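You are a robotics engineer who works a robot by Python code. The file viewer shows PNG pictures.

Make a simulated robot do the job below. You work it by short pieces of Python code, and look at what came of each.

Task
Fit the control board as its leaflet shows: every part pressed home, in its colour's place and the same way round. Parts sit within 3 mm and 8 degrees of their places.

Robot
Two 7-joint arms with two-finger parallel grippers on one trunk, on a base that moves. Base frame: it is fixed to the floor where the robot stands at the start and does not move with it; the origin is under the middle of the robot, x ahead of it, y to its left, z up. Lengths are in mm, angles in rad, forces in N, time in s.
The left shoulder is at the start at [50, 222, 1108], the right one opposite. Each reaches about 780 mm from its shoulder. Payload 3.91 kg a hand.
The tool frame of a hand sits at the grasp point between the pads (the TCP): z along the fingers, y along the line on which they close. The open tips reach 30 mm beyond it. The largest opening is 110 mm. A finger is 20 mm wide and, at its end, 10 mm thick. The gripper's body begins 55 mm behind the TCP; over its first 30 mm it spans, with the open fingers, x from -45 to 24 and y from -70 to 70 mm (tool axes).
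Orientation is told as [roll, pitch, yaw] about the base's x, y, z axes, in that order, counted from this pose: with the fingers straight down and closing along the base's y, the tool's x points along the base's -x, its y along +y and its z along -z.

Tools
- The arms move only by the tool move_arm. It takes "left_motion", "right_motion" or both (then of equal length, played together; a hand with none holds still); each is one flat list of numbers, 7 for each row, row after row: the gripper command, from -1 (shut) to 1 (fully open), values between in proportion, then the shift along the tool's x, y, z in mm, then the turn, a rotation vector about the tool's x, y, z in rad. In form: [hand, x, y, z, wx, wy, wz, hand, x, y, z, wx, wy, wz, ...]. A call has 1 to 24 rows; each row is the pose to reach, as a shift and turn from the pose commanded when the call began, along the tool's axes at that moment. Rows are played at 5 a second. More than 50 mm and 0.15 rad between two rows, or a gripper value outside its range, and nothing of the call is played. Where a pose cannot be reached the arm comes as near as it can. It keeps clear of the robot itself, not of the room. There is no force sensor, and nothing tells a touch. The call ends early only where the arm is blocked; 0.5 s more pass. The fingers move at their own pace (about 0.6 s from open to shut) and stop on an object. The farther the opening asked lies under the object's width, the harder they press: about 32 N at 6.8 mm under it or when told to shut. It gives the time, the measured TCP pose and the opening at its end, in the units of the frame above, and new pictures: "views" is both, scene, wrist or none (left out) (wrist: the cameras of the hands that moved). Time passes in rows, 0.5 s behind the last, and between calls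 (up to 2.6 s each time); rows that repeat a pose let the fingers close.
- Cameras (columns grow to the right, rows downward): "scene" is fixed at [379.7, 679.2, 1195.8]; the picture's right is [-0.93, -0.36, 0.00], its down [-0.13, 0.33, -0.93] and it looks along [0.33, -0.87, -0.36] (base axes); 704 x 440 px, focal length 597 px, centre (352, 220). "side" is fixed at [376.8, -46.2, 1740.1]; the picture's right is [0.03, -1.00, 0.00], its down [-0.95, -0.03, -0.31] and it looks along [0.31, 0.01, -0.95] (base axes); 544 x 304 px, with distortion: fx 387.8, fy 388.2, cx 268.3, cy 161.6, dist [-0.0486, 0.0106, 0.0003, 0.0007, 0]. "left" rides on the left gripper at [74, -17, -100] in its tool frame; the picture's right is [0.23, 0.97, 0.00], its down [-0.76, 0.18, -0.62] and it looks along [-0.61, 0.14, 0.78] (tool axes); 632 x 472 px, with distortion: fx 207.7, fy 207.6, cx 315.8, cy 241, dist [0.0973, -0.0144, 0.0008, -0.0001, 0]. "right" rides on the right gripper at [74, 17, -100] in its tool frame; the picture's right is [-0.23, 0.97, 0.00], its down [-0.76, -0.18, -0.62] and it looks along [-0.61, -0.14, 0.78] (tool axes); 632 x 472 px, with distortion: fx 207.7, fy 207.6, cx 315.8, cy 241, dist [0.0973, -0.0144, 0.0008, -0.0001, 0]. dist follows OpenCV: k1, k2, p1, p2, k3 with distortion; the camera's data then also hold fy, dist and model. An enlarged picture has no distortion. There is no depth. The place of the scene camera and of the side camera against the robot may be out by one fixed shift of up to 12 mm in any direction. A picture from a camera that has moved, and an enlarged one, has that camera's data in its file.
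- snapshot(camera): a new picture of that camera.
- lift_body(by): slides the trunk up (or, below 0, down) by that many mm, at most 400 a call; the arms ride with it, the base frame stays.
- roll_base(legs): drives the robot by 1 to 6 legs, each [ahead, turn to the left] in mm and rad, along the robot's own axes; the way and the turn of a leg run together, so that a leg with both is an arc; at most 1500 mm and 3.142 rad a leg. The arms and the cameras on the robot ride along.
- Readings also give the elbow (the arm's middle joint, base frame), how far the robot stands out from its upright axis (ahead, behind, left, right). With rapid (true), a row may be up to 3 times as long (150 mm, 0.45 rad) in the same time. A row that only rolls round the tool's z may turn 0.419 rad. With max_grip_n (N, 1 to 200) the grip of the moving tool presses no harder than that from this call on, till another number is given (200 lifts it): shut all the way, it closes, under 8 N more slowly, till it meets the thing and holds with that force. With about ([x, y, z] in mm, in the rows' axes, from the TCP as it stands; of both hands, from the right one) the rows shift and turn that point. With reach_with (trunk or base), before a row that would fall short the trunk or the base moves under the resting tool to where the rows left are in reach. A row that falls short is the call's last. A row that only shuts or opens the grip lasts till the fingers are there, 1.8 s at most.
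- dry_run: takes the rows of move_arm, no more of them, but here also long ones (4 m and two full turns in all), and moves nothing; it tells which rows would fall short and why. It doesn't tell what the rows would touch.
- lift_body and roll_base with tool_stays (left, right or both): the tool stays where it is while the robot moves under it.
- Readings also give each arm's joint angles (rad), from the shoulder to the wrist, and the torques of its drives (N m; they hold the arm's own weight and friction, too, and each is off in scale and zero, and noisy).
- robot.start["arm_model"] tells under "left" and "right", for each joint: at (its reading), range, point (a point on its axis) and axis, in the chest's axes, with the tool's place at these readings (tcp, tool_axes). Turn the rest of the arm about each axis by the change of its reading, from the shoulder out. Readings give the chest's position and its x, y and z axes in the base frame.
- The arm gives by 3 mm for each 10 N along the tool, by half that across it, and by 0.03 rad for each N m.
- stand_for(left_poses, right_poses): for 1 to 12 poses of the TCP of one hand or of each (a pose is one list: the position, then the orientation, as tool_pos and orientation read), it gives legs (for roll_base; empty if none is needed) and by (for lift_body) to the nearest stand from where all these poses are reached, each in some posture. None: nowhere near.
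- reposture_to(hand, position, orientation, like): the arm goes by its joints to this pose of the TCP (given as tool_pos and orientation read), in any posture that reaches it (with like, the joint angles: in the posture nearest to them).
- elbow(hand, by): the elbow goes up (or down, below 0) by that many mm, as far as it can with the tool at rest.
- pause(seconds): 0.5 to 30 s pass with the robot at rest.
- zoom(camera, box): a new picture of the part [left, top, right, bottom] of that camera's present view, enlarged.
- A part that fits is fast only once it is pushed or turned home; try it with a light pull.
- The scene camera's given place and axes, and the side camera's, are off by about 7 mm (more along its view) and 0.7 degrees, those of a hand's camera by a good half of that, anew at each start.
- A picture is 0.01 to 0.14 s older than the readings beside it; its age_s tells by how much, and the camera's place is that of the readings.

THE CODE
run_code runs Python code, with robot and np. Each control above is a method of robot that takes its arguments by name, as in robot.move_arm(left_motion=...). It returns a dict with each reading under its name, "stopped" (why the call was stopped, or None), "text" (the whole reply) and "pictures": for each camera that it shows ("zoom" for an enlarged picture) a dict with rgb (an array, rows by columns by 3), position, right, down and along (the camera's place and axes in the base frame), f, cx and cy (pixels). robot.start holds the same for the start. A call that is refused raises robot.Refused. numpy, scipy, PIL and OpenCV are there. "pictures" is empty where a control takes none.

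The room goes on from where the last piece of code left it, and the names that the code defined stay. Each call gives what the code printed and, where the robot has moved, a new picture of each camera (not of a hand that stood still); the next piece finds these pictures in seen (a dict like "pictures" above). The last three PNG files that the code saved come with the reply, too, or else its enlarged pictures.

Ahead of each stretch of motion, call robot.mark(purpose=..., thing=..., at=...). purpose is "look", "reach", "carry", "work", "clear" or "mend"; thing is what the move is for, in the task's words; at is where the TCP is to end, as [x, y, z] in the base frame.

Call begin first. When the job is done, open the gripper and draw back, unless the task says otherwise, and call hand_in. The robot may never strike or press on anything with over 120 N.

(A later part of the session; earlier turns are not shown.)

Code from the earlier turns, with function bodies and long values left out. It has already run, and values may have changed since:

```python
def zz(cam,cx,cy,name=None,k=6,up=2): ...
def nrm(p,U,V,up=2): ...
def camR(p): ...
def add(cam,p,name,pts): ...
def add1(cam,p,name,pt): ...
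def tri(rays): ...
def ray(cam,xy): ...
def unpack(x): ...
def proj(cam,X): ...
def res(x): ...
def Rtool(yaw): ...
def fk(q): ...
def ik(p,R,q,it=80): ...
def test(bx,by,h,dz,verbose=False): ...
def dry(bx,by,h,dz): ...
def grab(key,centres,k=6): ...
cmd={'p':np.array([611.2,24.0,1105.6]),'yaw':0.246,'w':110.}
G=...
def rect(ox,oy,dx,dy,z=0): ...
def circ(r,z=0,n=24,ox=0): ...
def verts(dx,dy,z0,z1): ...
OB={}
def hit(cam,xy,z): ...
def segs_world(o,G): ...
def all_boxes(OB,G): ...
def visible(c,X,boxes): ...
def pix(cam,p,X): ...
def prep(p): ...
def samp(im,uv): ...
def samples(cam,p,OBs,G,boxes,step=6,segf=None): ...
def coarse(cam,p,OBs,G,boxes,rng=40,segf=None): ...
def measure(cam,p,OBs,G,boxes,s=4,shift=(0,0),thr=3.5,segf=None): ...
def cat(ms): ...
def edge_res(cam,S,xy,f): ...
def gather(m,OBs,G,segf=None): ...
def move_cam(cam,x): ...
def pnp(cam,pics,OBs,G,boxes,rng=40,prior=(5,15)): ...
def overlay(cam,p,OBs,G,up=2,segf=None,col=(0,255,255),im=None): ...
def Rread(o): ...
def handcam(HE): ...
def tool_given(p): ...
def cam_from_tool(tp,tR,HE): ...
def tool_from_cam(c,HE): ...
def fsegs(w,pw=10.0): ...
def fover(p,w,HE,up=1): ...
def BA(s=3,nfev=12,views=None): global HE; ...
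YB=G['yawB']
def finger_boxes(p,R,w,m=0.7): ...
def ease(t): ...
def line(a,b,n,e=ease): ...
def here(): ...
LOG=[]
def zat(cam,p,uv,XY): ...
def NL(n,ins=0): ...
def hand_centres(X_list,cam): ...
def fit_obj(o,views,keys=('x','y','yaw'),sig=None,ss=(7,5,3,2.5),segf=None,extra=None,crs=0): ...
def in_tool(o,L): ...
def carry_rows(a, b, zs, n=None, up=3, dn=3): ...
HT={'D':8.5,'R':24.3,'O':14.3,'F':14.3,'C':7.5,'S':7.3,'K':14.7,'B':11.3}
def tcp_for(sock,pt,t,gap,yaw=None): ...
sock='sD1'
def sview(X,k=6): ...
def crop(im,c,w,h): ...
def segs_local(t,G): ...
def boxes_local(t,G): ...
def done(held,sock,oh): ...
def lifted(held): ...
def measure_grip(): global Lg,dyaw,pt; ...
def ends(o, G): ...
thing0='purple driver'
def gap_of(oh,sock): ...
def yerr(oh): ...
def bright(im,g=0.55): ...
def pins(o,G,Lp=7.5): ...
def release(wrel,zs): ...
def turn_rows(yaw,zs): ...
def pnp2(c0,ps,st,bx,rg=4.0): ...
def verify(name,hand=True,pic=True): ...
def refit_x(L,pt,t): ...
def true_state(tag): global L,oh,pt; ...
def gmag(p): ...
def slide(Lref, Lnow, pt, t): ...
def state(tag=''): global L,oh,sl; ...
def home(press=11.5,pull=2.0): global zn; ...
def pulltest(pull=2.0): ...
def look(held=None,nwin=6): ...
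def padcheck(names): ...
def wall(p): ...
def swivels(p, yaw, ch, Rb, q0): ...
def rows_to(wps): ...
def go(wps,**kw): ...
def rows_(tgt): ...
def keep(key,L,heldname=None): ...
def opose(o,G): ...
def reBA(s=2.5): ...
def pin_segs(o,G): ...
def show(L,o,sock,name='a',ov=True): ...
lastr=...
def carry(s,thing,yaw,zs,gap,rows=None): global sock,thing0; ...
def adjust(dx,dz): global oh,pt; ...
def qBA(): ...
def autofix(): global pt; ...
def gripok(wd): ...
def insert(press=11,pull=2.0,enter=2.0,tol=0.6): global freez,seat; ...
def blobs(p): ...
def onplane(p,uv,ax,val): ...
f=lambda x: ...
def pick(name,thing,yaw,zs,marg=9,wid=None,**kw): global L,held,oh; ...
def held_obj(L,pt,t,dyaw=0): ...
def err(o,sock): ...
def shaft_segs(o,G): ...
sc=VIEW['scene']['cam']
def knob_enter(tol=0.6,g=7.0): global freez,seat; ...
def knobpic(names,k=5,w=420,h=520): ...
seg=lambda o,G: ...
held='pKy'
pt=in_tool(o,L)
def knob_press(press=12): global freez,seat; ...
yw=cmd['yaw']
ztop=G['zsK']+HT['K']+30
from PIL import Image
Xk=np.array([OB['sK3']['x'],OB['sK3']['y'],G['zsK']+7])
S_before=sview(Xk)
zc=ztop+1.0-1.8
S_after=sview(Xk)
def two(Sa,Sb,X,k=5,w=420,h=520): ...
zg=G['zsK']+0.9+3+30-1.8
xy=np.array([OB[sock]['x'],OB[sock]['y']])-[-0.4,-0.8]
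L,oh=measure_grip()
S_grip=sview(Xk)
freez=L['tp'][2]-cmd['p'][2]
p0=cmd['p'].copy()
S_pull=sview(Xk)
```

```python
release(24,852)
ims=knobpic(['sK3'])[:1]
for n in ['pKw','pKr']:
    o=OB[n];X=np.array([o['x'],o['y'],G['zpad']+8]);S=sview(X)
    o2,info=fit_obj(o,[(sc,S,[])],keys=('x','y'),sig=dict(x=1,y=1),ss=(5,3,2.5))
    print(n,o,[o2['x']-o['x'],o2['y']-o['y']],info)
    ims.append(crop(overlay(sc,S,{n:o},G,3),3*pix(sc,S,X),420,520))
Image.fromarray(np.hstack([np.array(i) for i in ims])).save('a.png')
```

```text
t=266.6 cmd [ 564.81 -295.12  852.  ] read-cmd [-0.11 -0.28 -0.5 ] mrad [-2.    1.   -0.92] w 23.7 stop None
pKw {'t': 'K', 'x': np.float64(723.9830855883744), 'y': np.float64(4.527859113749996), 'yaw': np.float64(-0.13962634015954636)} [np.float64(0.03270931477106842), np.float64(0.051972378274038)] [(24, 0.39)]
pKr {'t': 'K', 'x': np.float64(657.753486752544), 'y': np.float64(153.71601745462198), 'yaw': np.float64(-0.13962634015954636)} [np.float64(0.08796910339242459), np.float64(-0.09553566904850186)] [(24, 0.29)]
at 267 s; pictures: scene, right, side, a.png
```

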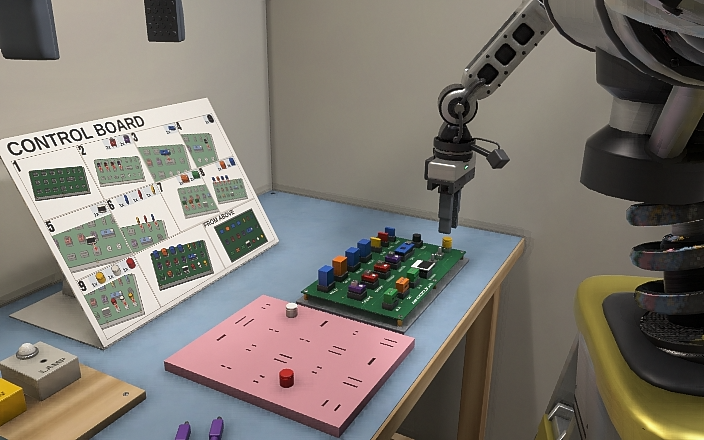

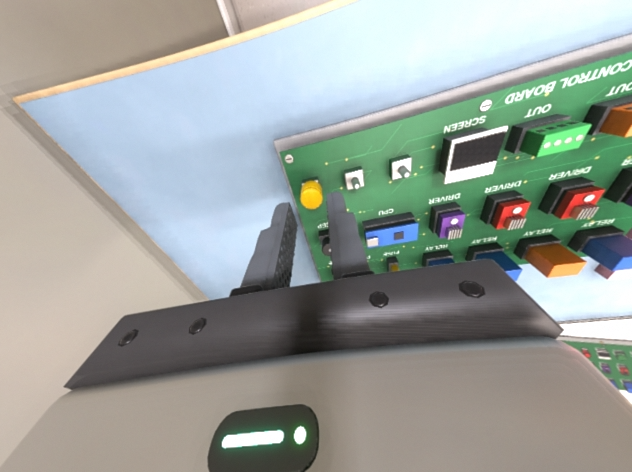

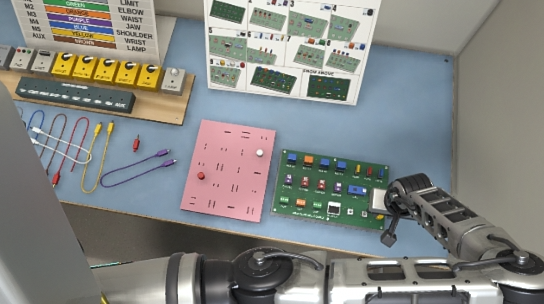

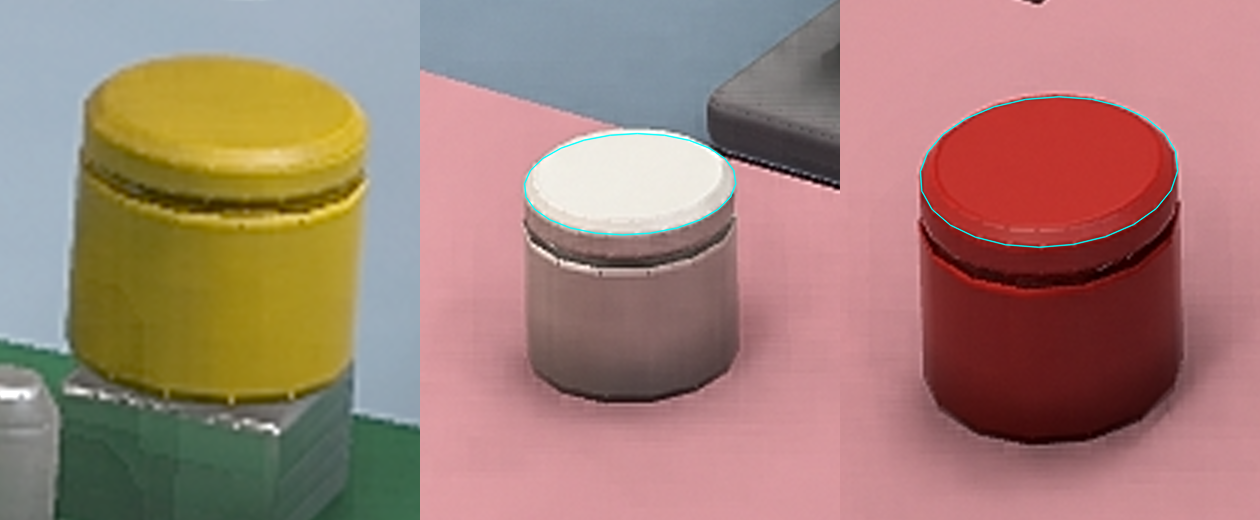

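```python
offP=np.array([-0.2,-0.3,2.0])
pick('pKw','white knob',YB-0.002,858,marg=10,max_grip_n=6)
```

```text
t=271.5 cmd [724.18   4.83 806.3 ] read-cmd [-0.98  0.17  1.4 ] mrad [ 4.   -3.    0.08] w 16.8 stop None
  look: n 536 med 0.61 dx [ 0.71 -0.55  1.41] tool-cmd [-0.5  -0.58  1.86] mrad [ 2. -1. -2.]
  map part in tool [-0.24  0.28 17.87]
  refit (np.float64(-0.14965644365698094), ([(16, 0.62)], array([-0.15, -0.2 ])))
at 272 s; pictures: scene, right, side, a.png
```

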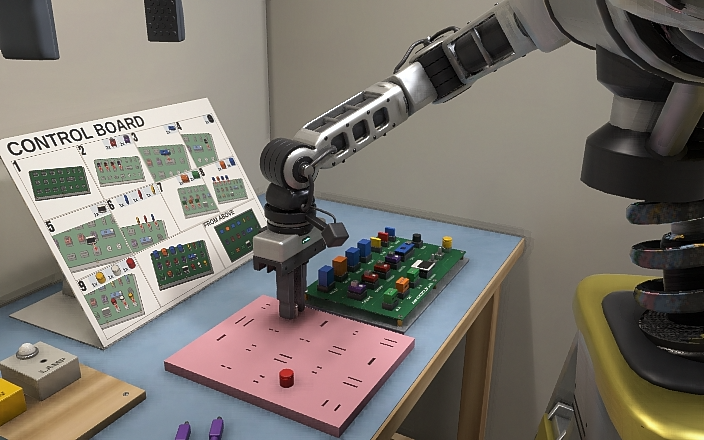

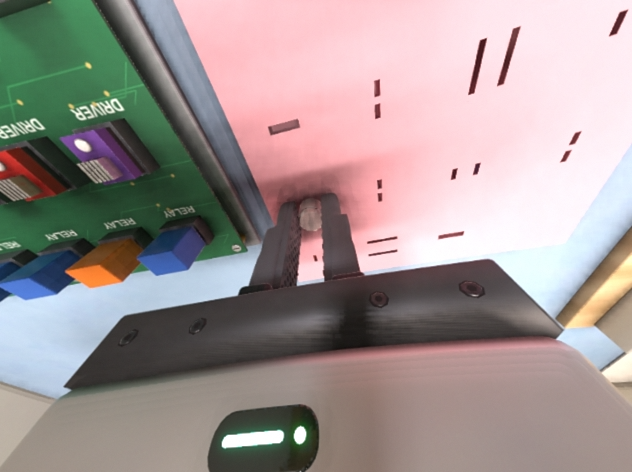

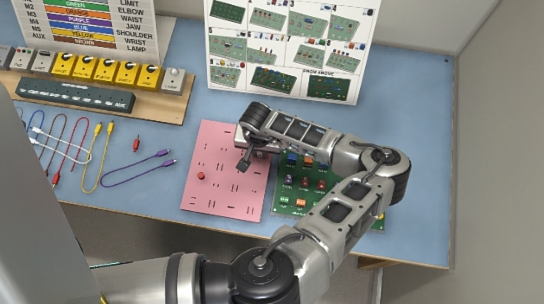

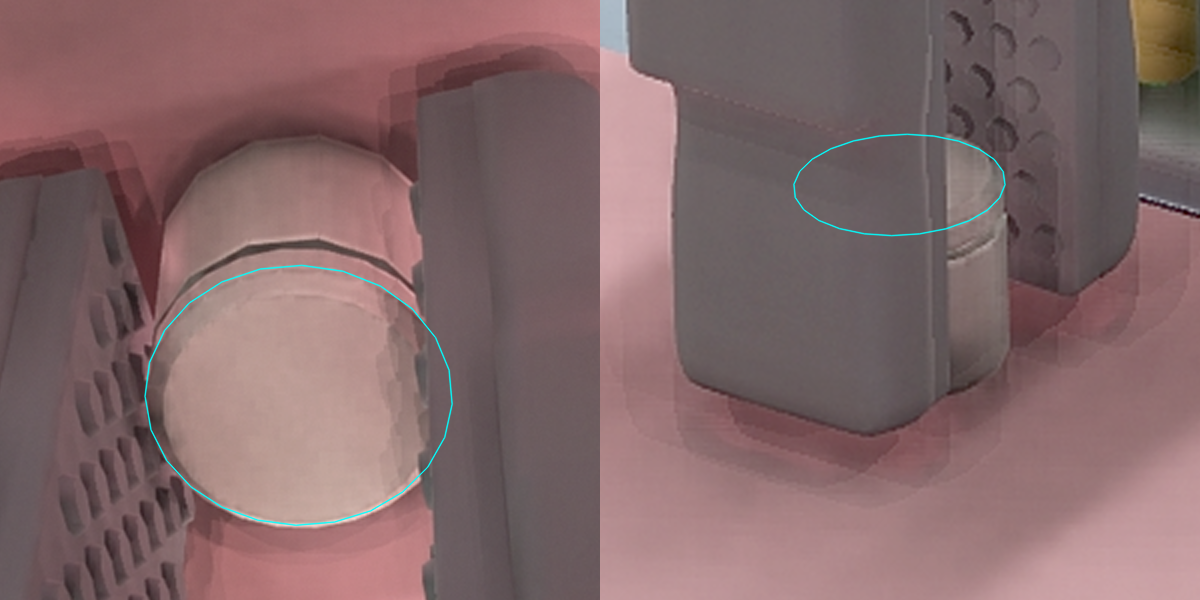

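```python
pt=pt+[-0.1,0,0]
offB=np.array([-0.4,-0.8,1.7])
carry('sK2','white knob',YB-0.002,858,15.5)
```

```text
t=276.2 cmd [ 569.35 -260.37  836.65] read-cmd [ 0.35  0.37 -0.65] mrad [0.   2.   0.08] w 16.8 stop None
  look: n 386 med 0.15 dx [-0.29  0.12  1.47] tool-cmd [-0.09 -0.47  1.27] mrad [-0.  2.  0.]
  hover err [0.24 0.31] yaw mrad -2 gap 15.02 slide -0.05 (0.85)
at 276 s; pictures: scene, right, side, a.png
```

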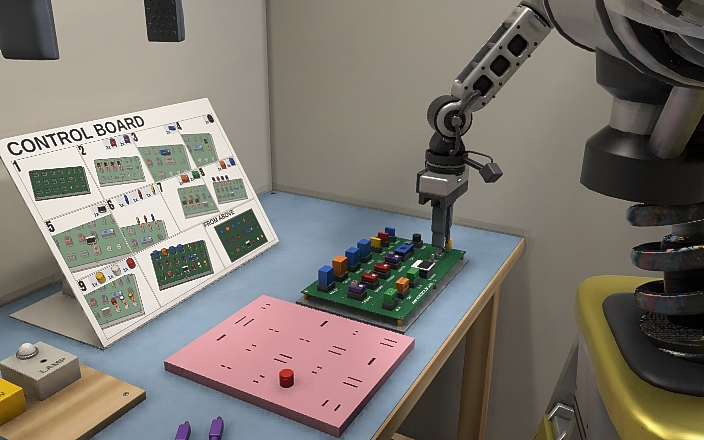

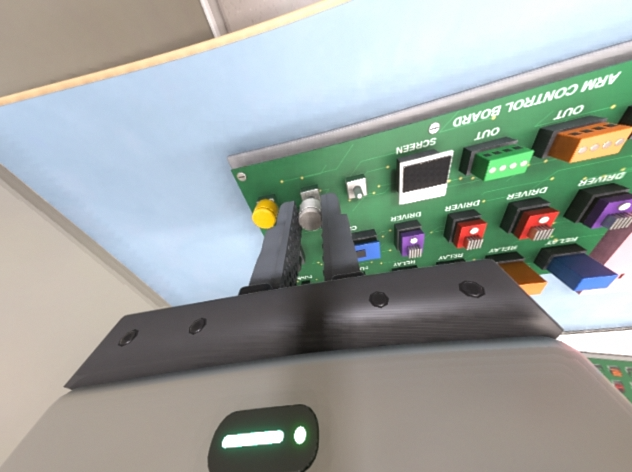

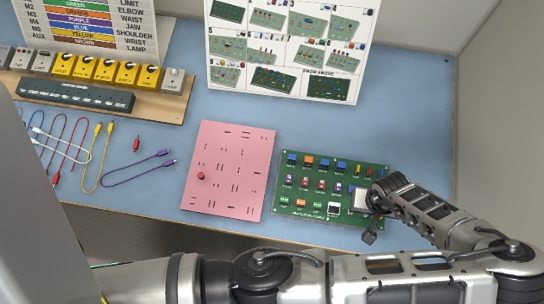

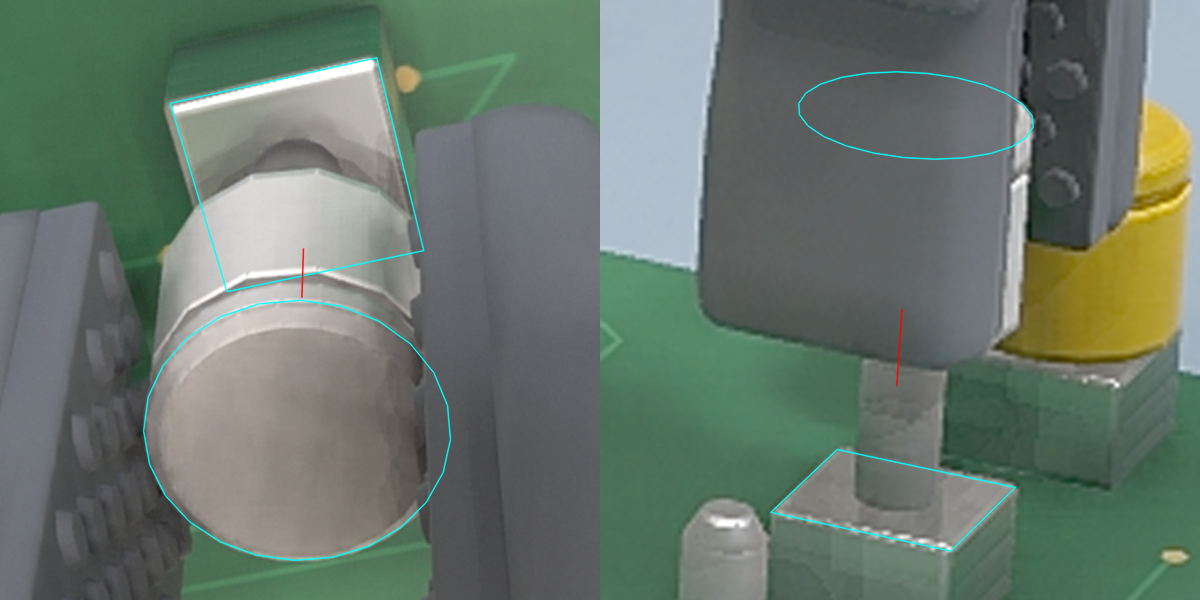

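```python
ok=knob_enter()
print(ok)
if ok and abs(sl)<0.4 and gap_of(oh,sock)<8.8:
    # seat height known from the yellow knob: 0.75 mm over the base
    knob_press(10)
else: show(L,oh,None)
```

```text
t=277.3 cmd [ 569.01 -260.69  828.63] read-cmd [-0.01  0.19 -0.53] mrad [0.   2.   0.08] w 16.8 stop None
  look: n 378 med 0.14 dx [ 0.55 -0.63  0.69] tool-cmd [-0.07 -0.34  1.78] mrad [-1.  3. -0.]
  entered err [-0.1   0.13] yaw mrad -2 gap 7.51 slide -0.05 (0.82)
True
t=279.2 cmd [ 569.01 -260.69  811.12] read-cmd [ 0.09 -0.41  9.78] mrad [-3.   -2.    0.08] w 16.0 stop None
  look: n 347 med 0.15 dx [-0.21  0.01  0.4 ] tool-cmd [ 0.04 -0.59 11.57] mrad [-4. -1. -0.]
  pressed err [ 0.13 -0.24] yaw mrad -2 gap 1.04 slide 1.20 (0.87)
  force ~33 N width 16.0
at 279 s; pictures: scene, right, side, a.png
```

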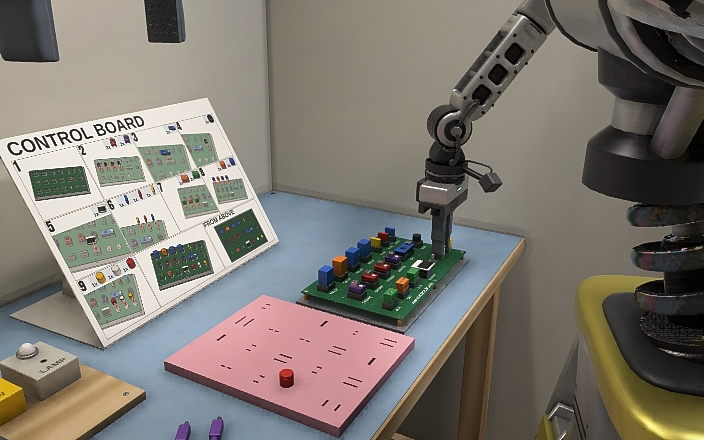

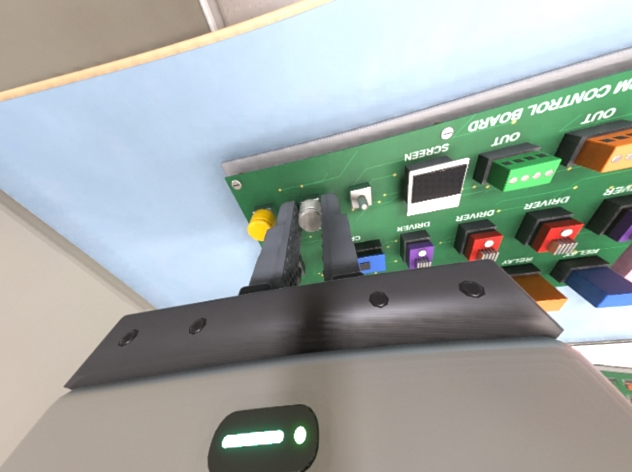

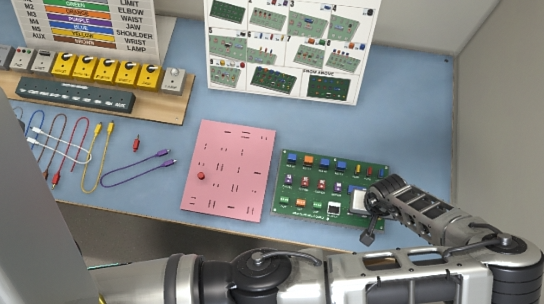

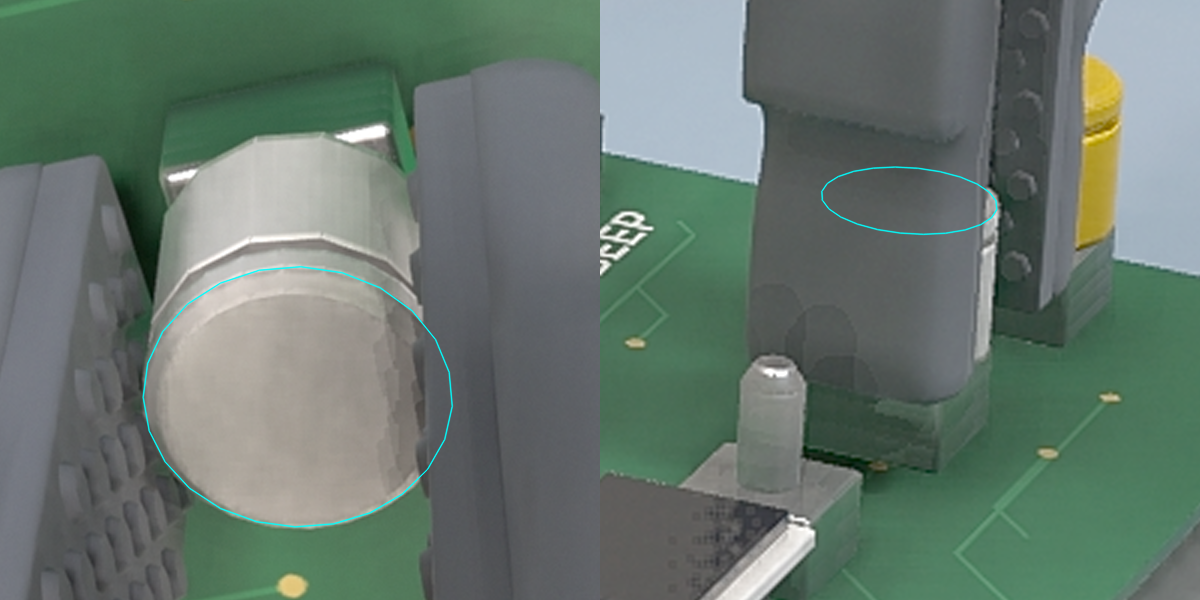

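```python
Xk=np.array([OB[sock]['x'],OB[sock]['y'],G['zsK']+7]);S_grip=sview(Xk)
hold=pulltest(2.6);print(hold)
S_pull=sview(Xk)
Image.fromarray(two(S_grip,S_pull,Xk)).save('b.png')
```

```text
t=280.0 cmd [ 569.01 -260.69  823.5 ] read-cmd [-0.21 -1.41  1.2 ] mrad [2.   0.   0.08] w 16.0 stop None
  look: n 333 med 0.16 dx [ 1.19 -0.47 -1.9 ] tool-cmd [ 0.4  -1.07 -0.09] mrad [1. 4. 1.]
  pulled err [ 0.35 -0.55] yaw mrad -1 gap 2.32 slide 1.75 (0.85)
  force ~-6 N
False
at 280 s; pictures: scene, right, side, a.png, b.png
```

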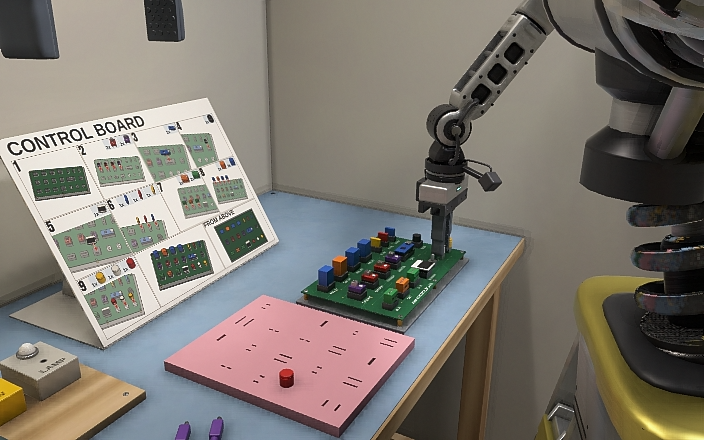

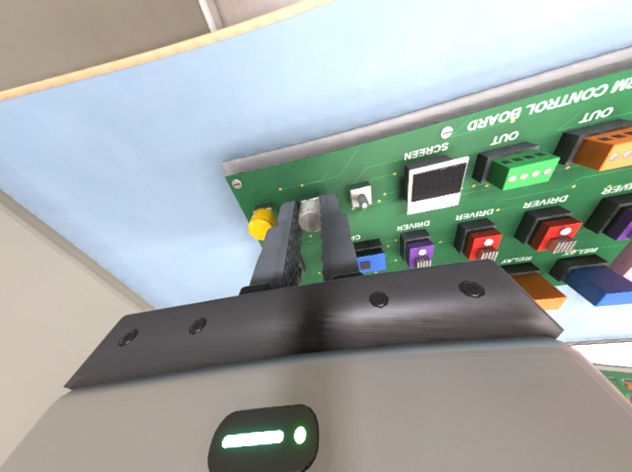

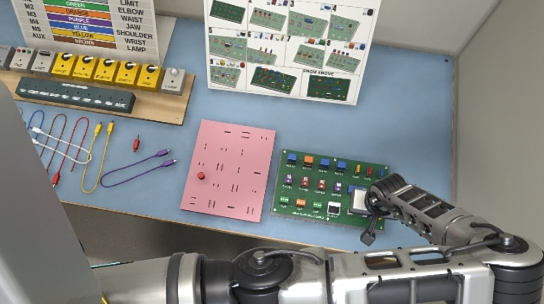

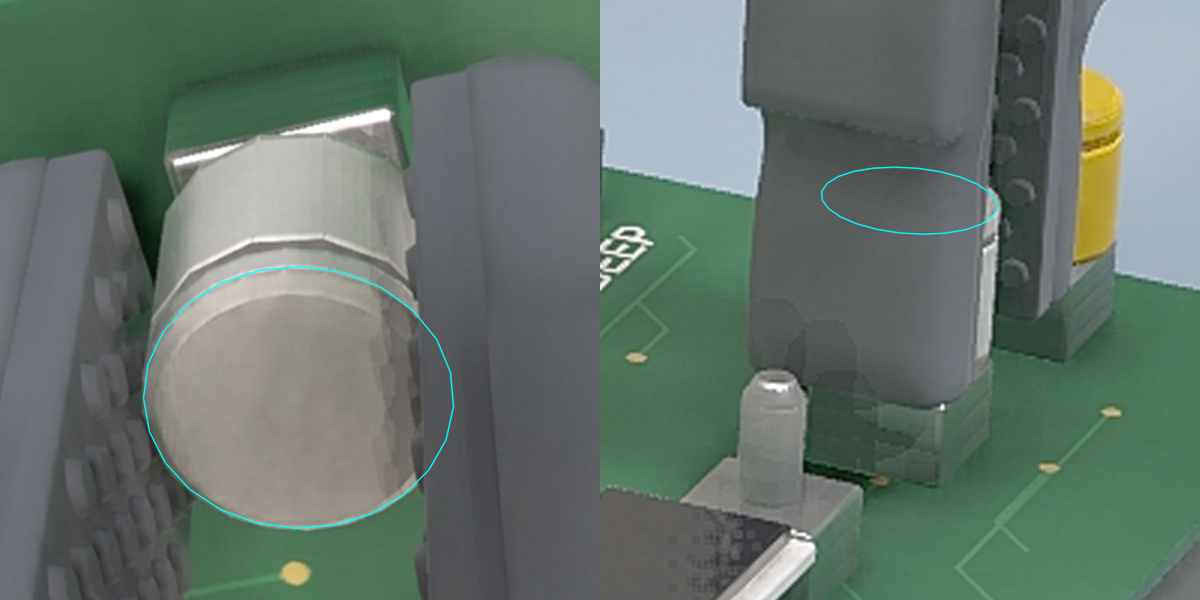

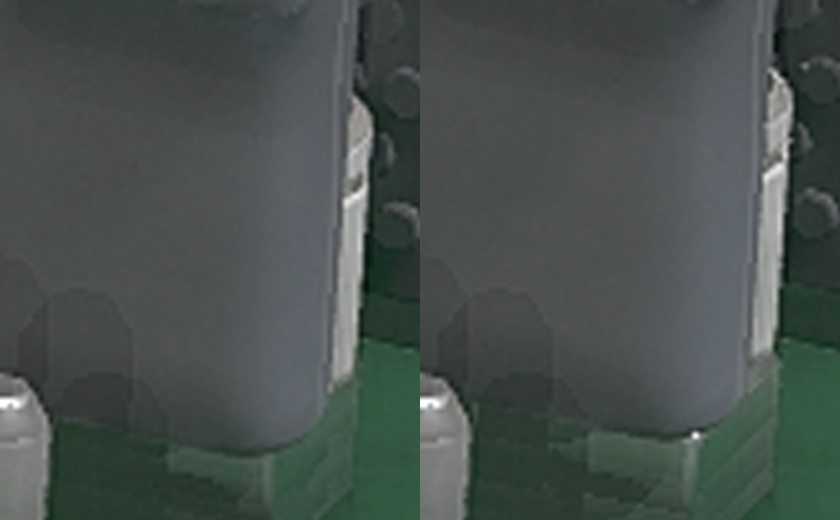

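```python
yw=cmd['yaw'];p0=cmd['p'].copy()
robot.mark(purpose='mend',thing='white knob',at=list(map(float,p0+[0,0,11.3])))
go([(p0+[0,0,1.1],yw,0)],max_grip_n=8);state('lifting')
```

```text
t=280.6 cmd [ 569.01 -260.69  824.6 ] read-cmd [-0.21 -1.41  0.4 ] mrad [3.   0.   0.08] w 16.3 stop None
  look: n 340 med 0.16 dx [ 0.54 -0.54 -0.14] tool-cmd [ 0.02 -1.15  0.93] mrad [2. 1. 1.]
  lifting err [ 0.05 -0.6 ] yaw mrad -1 gap 4.43 slide 1.75 (0.83)
at 281 s; pictures: scene, side, 1333_zoom.png, 1334_zoom.png, 1335_zoom.png
```

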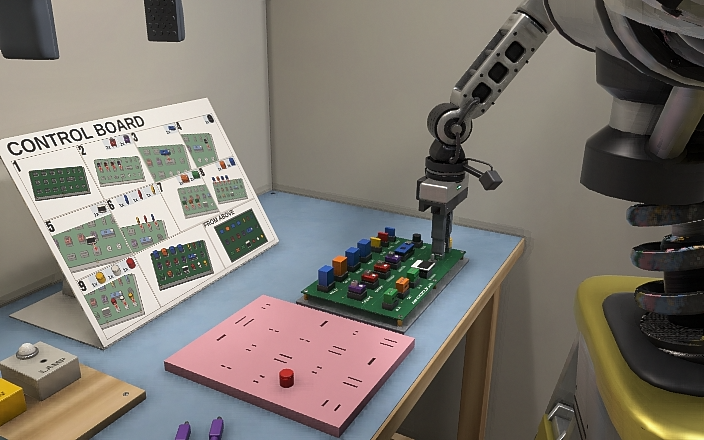

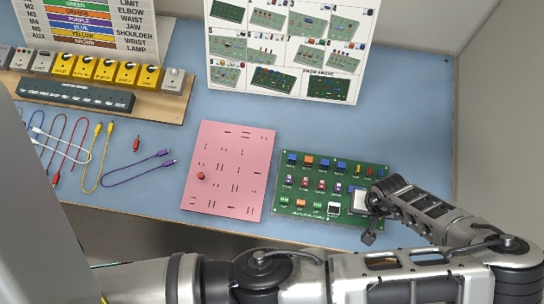

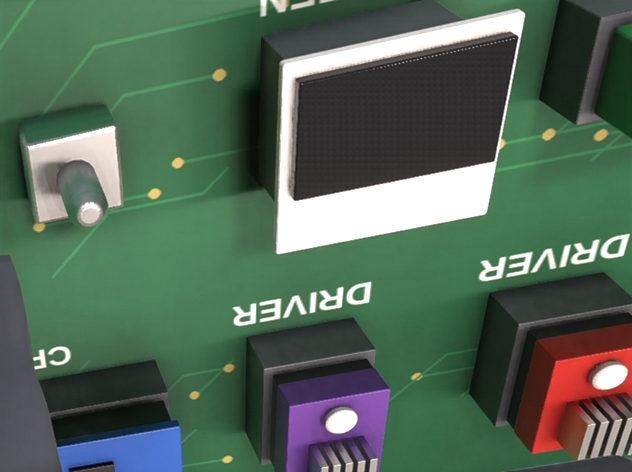

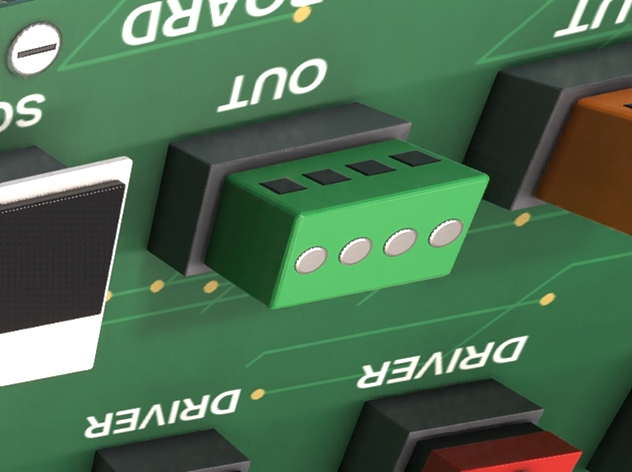

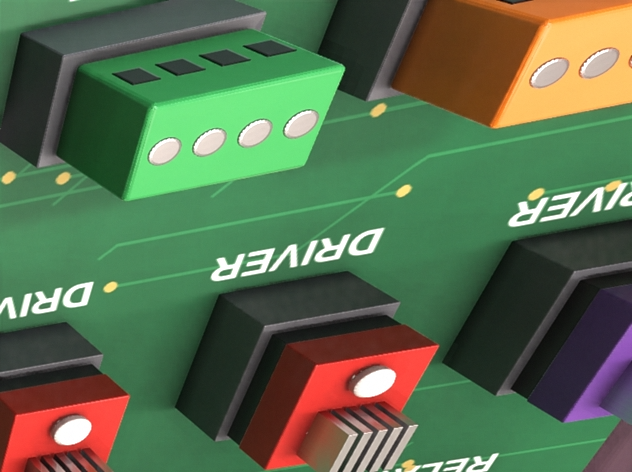

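```python
S_now=sview(Xk)
Image.fromarray(two(S_pull,S_now,Xk)).save('b.png')
print(LOG[-3:],lastr['right_joint angles'] if 'right_joint angles' in lastr else lastr.keys())
state('again')
show(L,oh,None)
```

```text
[(array([ 569.01, -260.69,  811.12]), np.float64(-0.14108019275485453), array([ 569.1, -261.1,  820.9]), array([-0.  , -0.  , -0.14]), 16.0), (array([ 569.01, -260.69,  823.5 ]), np.float64(-0.14108019275485453), array([ 568.8, -262.1,  824.7]), array([ 0.  ,  0.  , -0.14]), 16.0), (array([ 569.01, -260.69,  824.6 ]), np.float64(-0.14108019275485453), array([ 568.8, -262.1,  825. ]), array([ 0.  ,  0.  , -0.14]), 16.3)] [0.723, 1.758, -1.67, 1.941, -1.833, 0.649, -2.519]
  look: n 340 med 0.15 dx [ 0.55 -0.53 -0.14] tool-cmd [ 0.02 -1.14  0.93] mrad [2. 1. 1.]
  again err [ 0.05 -0.6 ] yaw mrad -1 gap 4.43 slide 1.75 (0.83)
at 281 s; pictures: b.png, a.png
```

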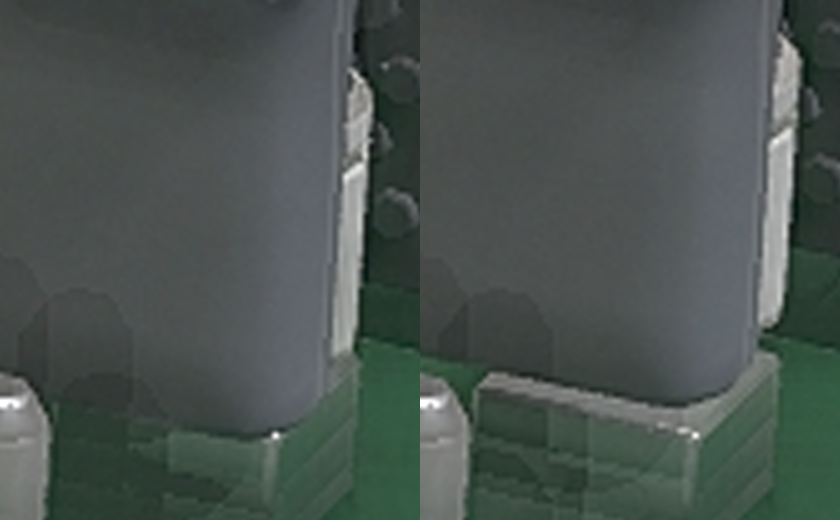

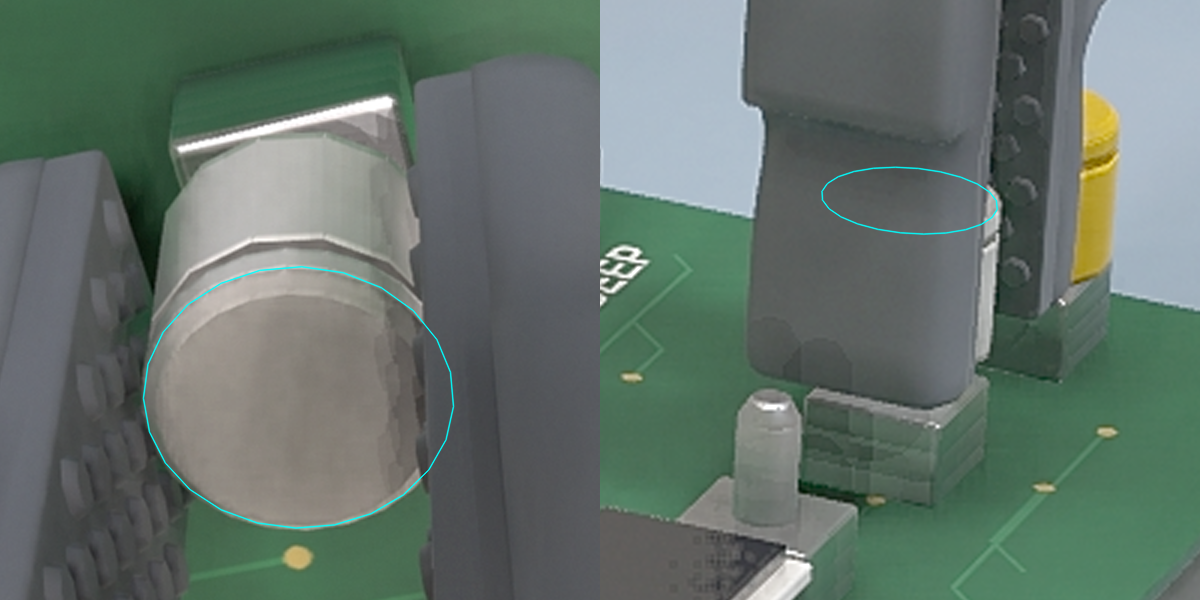

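```python
p0=cmd['p'].copy()
go([(p0+[0,0.2,4],yw,0),(p0+[0,0.3,8],yw,0),(p0+[0,0.3,9.8],yw,0)]);state('clear');show(L,oh,sock)
```

```text
t=281.5 cmd [ 569.01 -260.39  834.4 ] read-cmd [-1.31 -1.51  0.1 ] mrad [2.   0.   0.08] w 16.5 stop None
  look: n 292 med 0.15 dx [-0.54 -0.91  0.26] tool-cmd [-0.76 -1.04  0.87] mrad [1. 1. 1.]
  clear err [-0.74 -0.24] yaw mrad -1 gap 14.22 slide 1.80 (0.84)
at 282 s; pictures: scene, right, side, a.png
```

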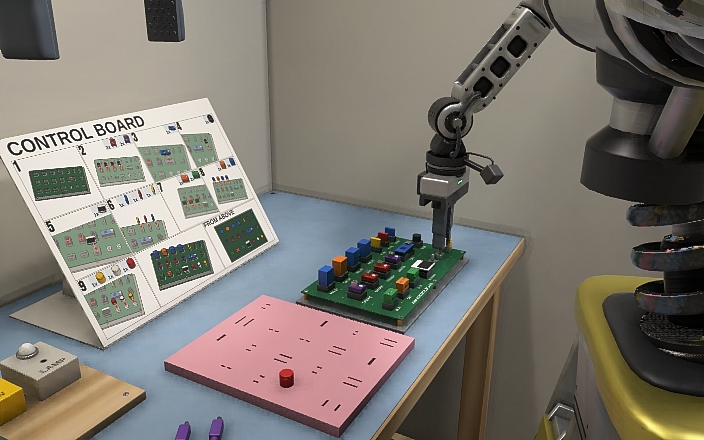

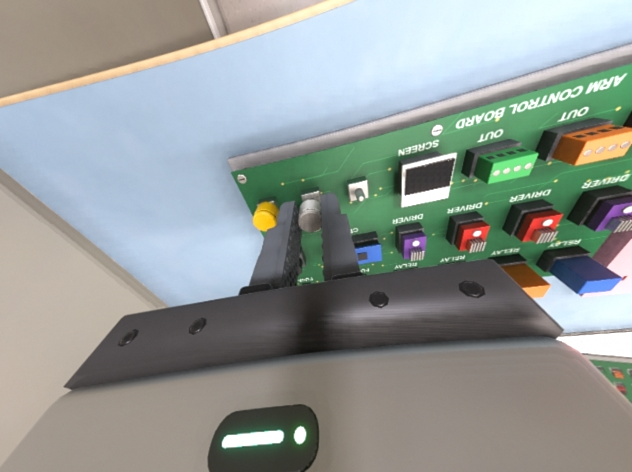

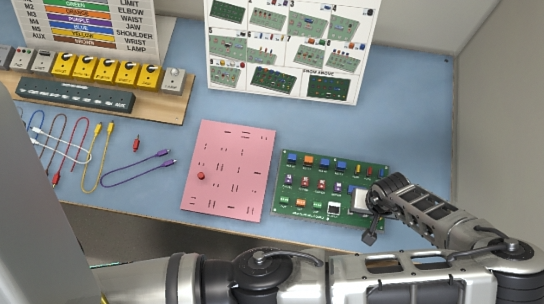

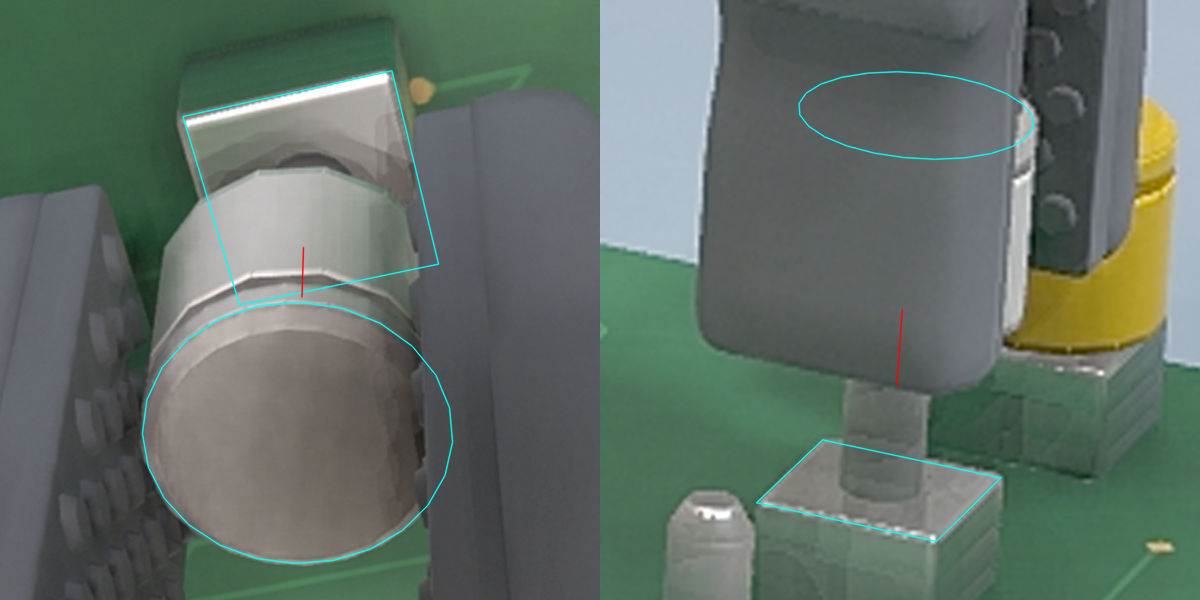

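```python
xy=np.array([569.2,-260.65]);zs0=L['tp'][2]-(gap_of(oh,sock)-0.9)-1.8
robot.mark(purpose='mend',thing='white knob',at=[float(OB[sock]['x']),float(OB[sock]['y']),float(zs0+1.8)])
go([(np.r_[xy,zs0+z],yw,0) for z in (12.3,10.8,8,4,0.5,-0.8)]);state('seated');show(L,oh,None)
```

```text
t=282.9 cmd [ 569.2  -260.65  819.35] read-cmd [-1.3  -1.15  2.35] mrad [ 2.   -2.   -1.92] w 16.5 stop None
  look: n 336 med 0.15 dx [0.34 0.22 1.38] tool-cmd [ 0.04 -0.67  2.95] mrad [1. 1. 0.]
  seated err [ 0.28 -0.12] yaw mrad -2 gap 1.20 slide 1.75 (0.86)
at 283 s; pictures: scene, right, side, a.png
```

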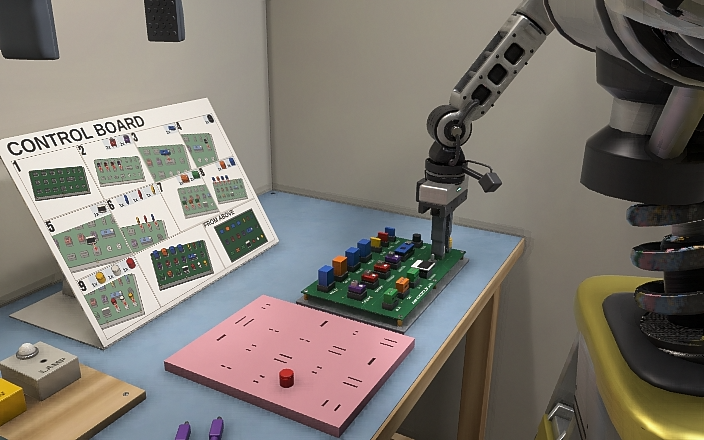

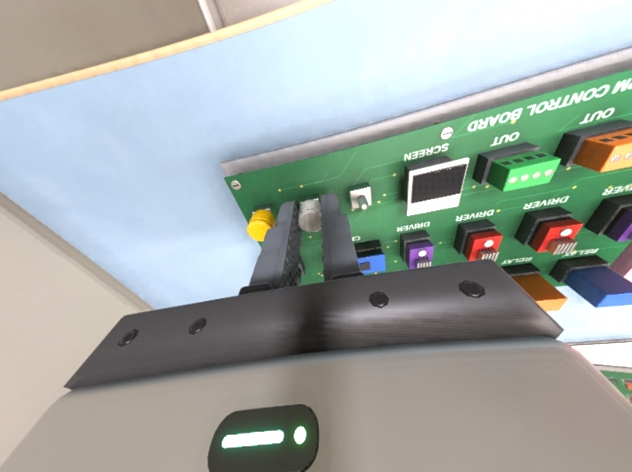

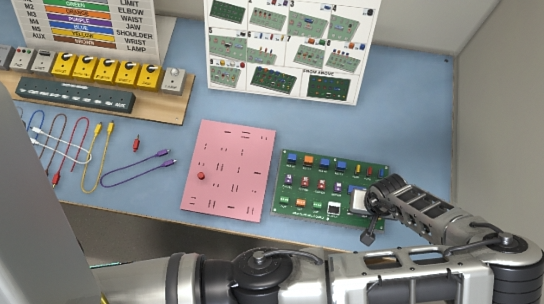

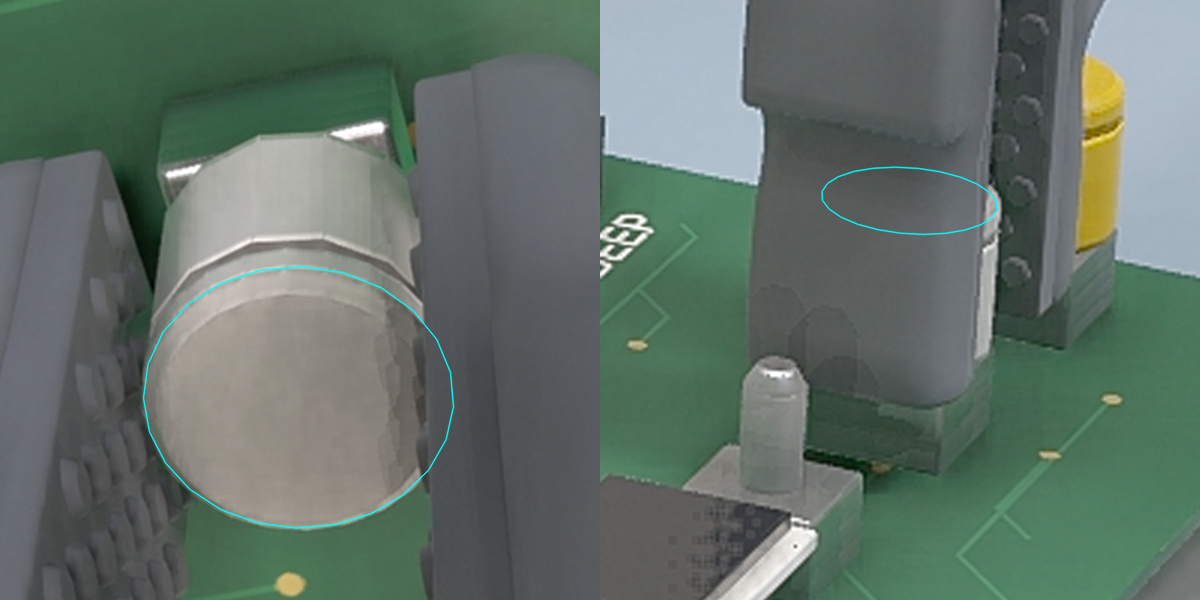

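```python
def top_press(over=14.5):
    global Xk,S_before,S_after,xy,zc
    yw=cmd['yaw'];c0=cmd['p'].copy();s=OB[sock]
    xy=np.array([s['x'],s['y']])-[-0.1,-0.6];zc=ztop+1.0-1.8
    robot.mark(purpose='work',thing=thing0,at=[float(s['x']),float(s['y']),float(ztop+1.6)])
    go([(c0+[0,0,1],yw,22),(np.r_[c0[:2],c0[2]+8],yw,22),(np.r_[(c0[:2]+xy)/2,ztop],yw,22),(np.r_[xy,ztop+4],yw,22),(np.r_[xy,ztop+4],yw,0)],max_grip_n=200)
    Xk=np.array([s['x'],s['y'],G['zsK']+7]);S_before=sview(Xk)
    assert lastr['right_width']<2
    go([(np.r_[xy,zc+z],yw,0) for z in (1,-4,-9.5,-13,-over)])
    S_after=sview(Xk);Image.fromarray(two(S_before,S_after,Xk)).save('a.png')
top_press()
Lp=look(held)
```

```text
t=284.8 cmd [ 569.38 -260.62  838.98] read-cmd [-1.68  0.82 -0.58] mrad [ 1.   -3.    2.08] w 0.0 stop None
t=285.9 cmd [ 569.38 -260.62  819.68] read-cmd [-1.58 -0.68 17.22] mrad [-4.   -8.   -1.92] w 0.0 stop None
  look: n 413 med 0.16 dx [ 0.03 -0.71 -0.95] tool-cmd [-0.68  0.3  17.24] mrad [-7. -7. -2.]
at 286 s; pictures: scene, right, side, a.png
```

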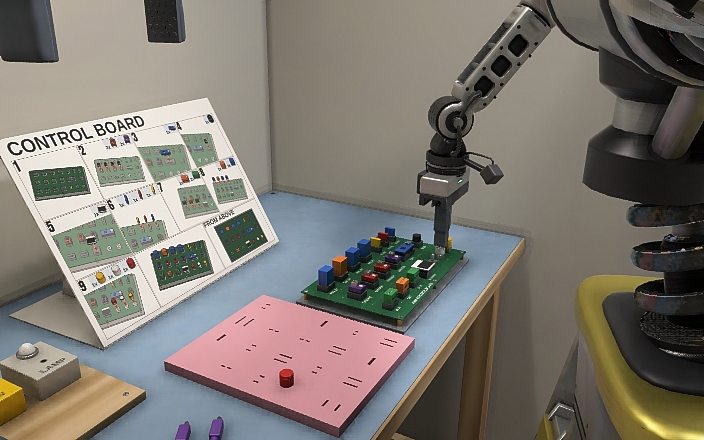

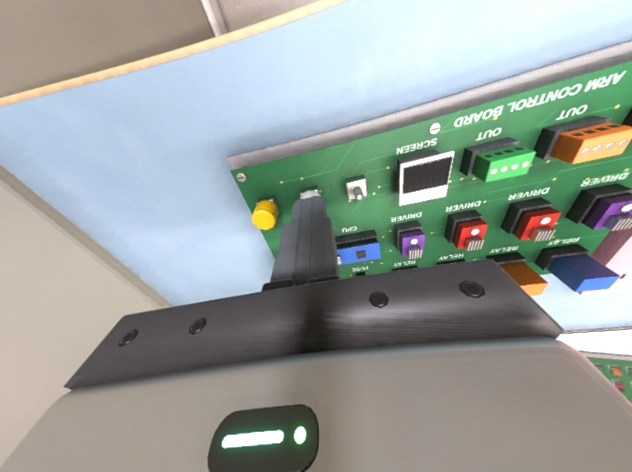

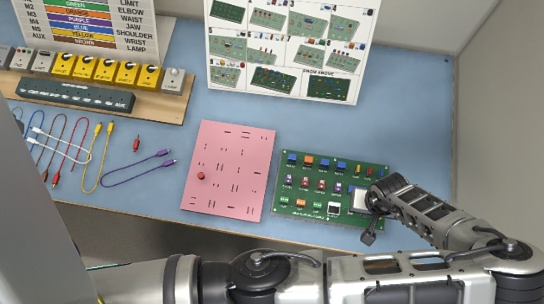

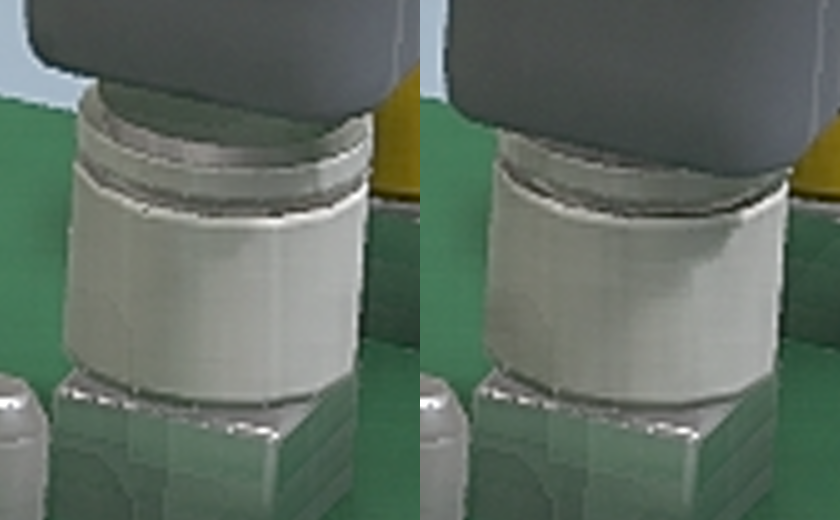

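```python
def regrip_pull(grip=6,pull=3.5):
    global L,oh,S_grip,S_pull,freez
    yw=cmd['yaw'];s=OB[sock];xy=np.array([s['x'],s['y']])-[-0.3,-0.8]
    robot.mark(purpose='reach',thing=thing0,at=[float(s['x']),float(s['y']),float(zg+1.8)])
    go([(np.r_[xy,zc-6],yw,0),(np.r_[xy,zc+2],yw,0),(np.r_[xy,zc+4],yw,0),(np.r_[xy,zc+4],yw,23),(np.r_[xy,zc-2],yw,23),(np.r_[xy,zg+3],yw,23),(np.r_[xy,zg],yw,23),(np.r_[xy,zg],yw,0)],max_grip_n=grip)
    OB[held].update(x=s['x'],y=s['y'],z=G['zsK']+1.0+HT['K'])
    L,oh=measure_grip();S_grip=sview(Xk)
    robot.mark(purpose='work',thing=thing0,at=list(map(float,cmd['p']+[0,0,pull])))
    freez=L['tp'][2]-cmd['p'][2];p0=cmd['p'].copy()
    go([(p0+[0,0,pull*k],yw,0) for k in (0.35,0.7,1)]);state('pulled')
    print('  force ~%.0f N'%((L['tp'][2]-cmd['p'][2]-freez)/0.3))
    S_pull=sview(Xk)
    Image.fromarray(two(S_grip,S_pull,Xk)).save('b.png');show(L,oh,None)
regrip_pull()
```

```text
t=288.5 cmd [ 569.58 -260.42  822.03] read-cmd [-0.68 -1.68  0.97] mrad [1.   0.   0.08] w 16.4 stop None
  look: n 356 med 0.14 dx [ 1.76 -0.4   0.19] tool-cmd [-0.27 -1.    1.25] mrad [1. 1. 0.]
  map part in tool [ 0.04  0.18 17.3 ]
t=289.4 cmd [ 569.58 -260.42  825.53] read-cmd [-2.18 -0.08  0.77] mrad [-1.   -1.    0.08] w 16.3 stop None
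  look: n 340 med 0.16 dx [ 1.61 -0.24 -0.79] tool-cmd [-0.39 -0.64  0.13] mrad [-1.  1. -0.]
  pulled err [-0.15  0.15] yaw mrad -2 gap 3.38 slide 0.00 (0.98)
  force ~-4 N
at 289 s; pictures: scene, right, side, b.png, a.png
```

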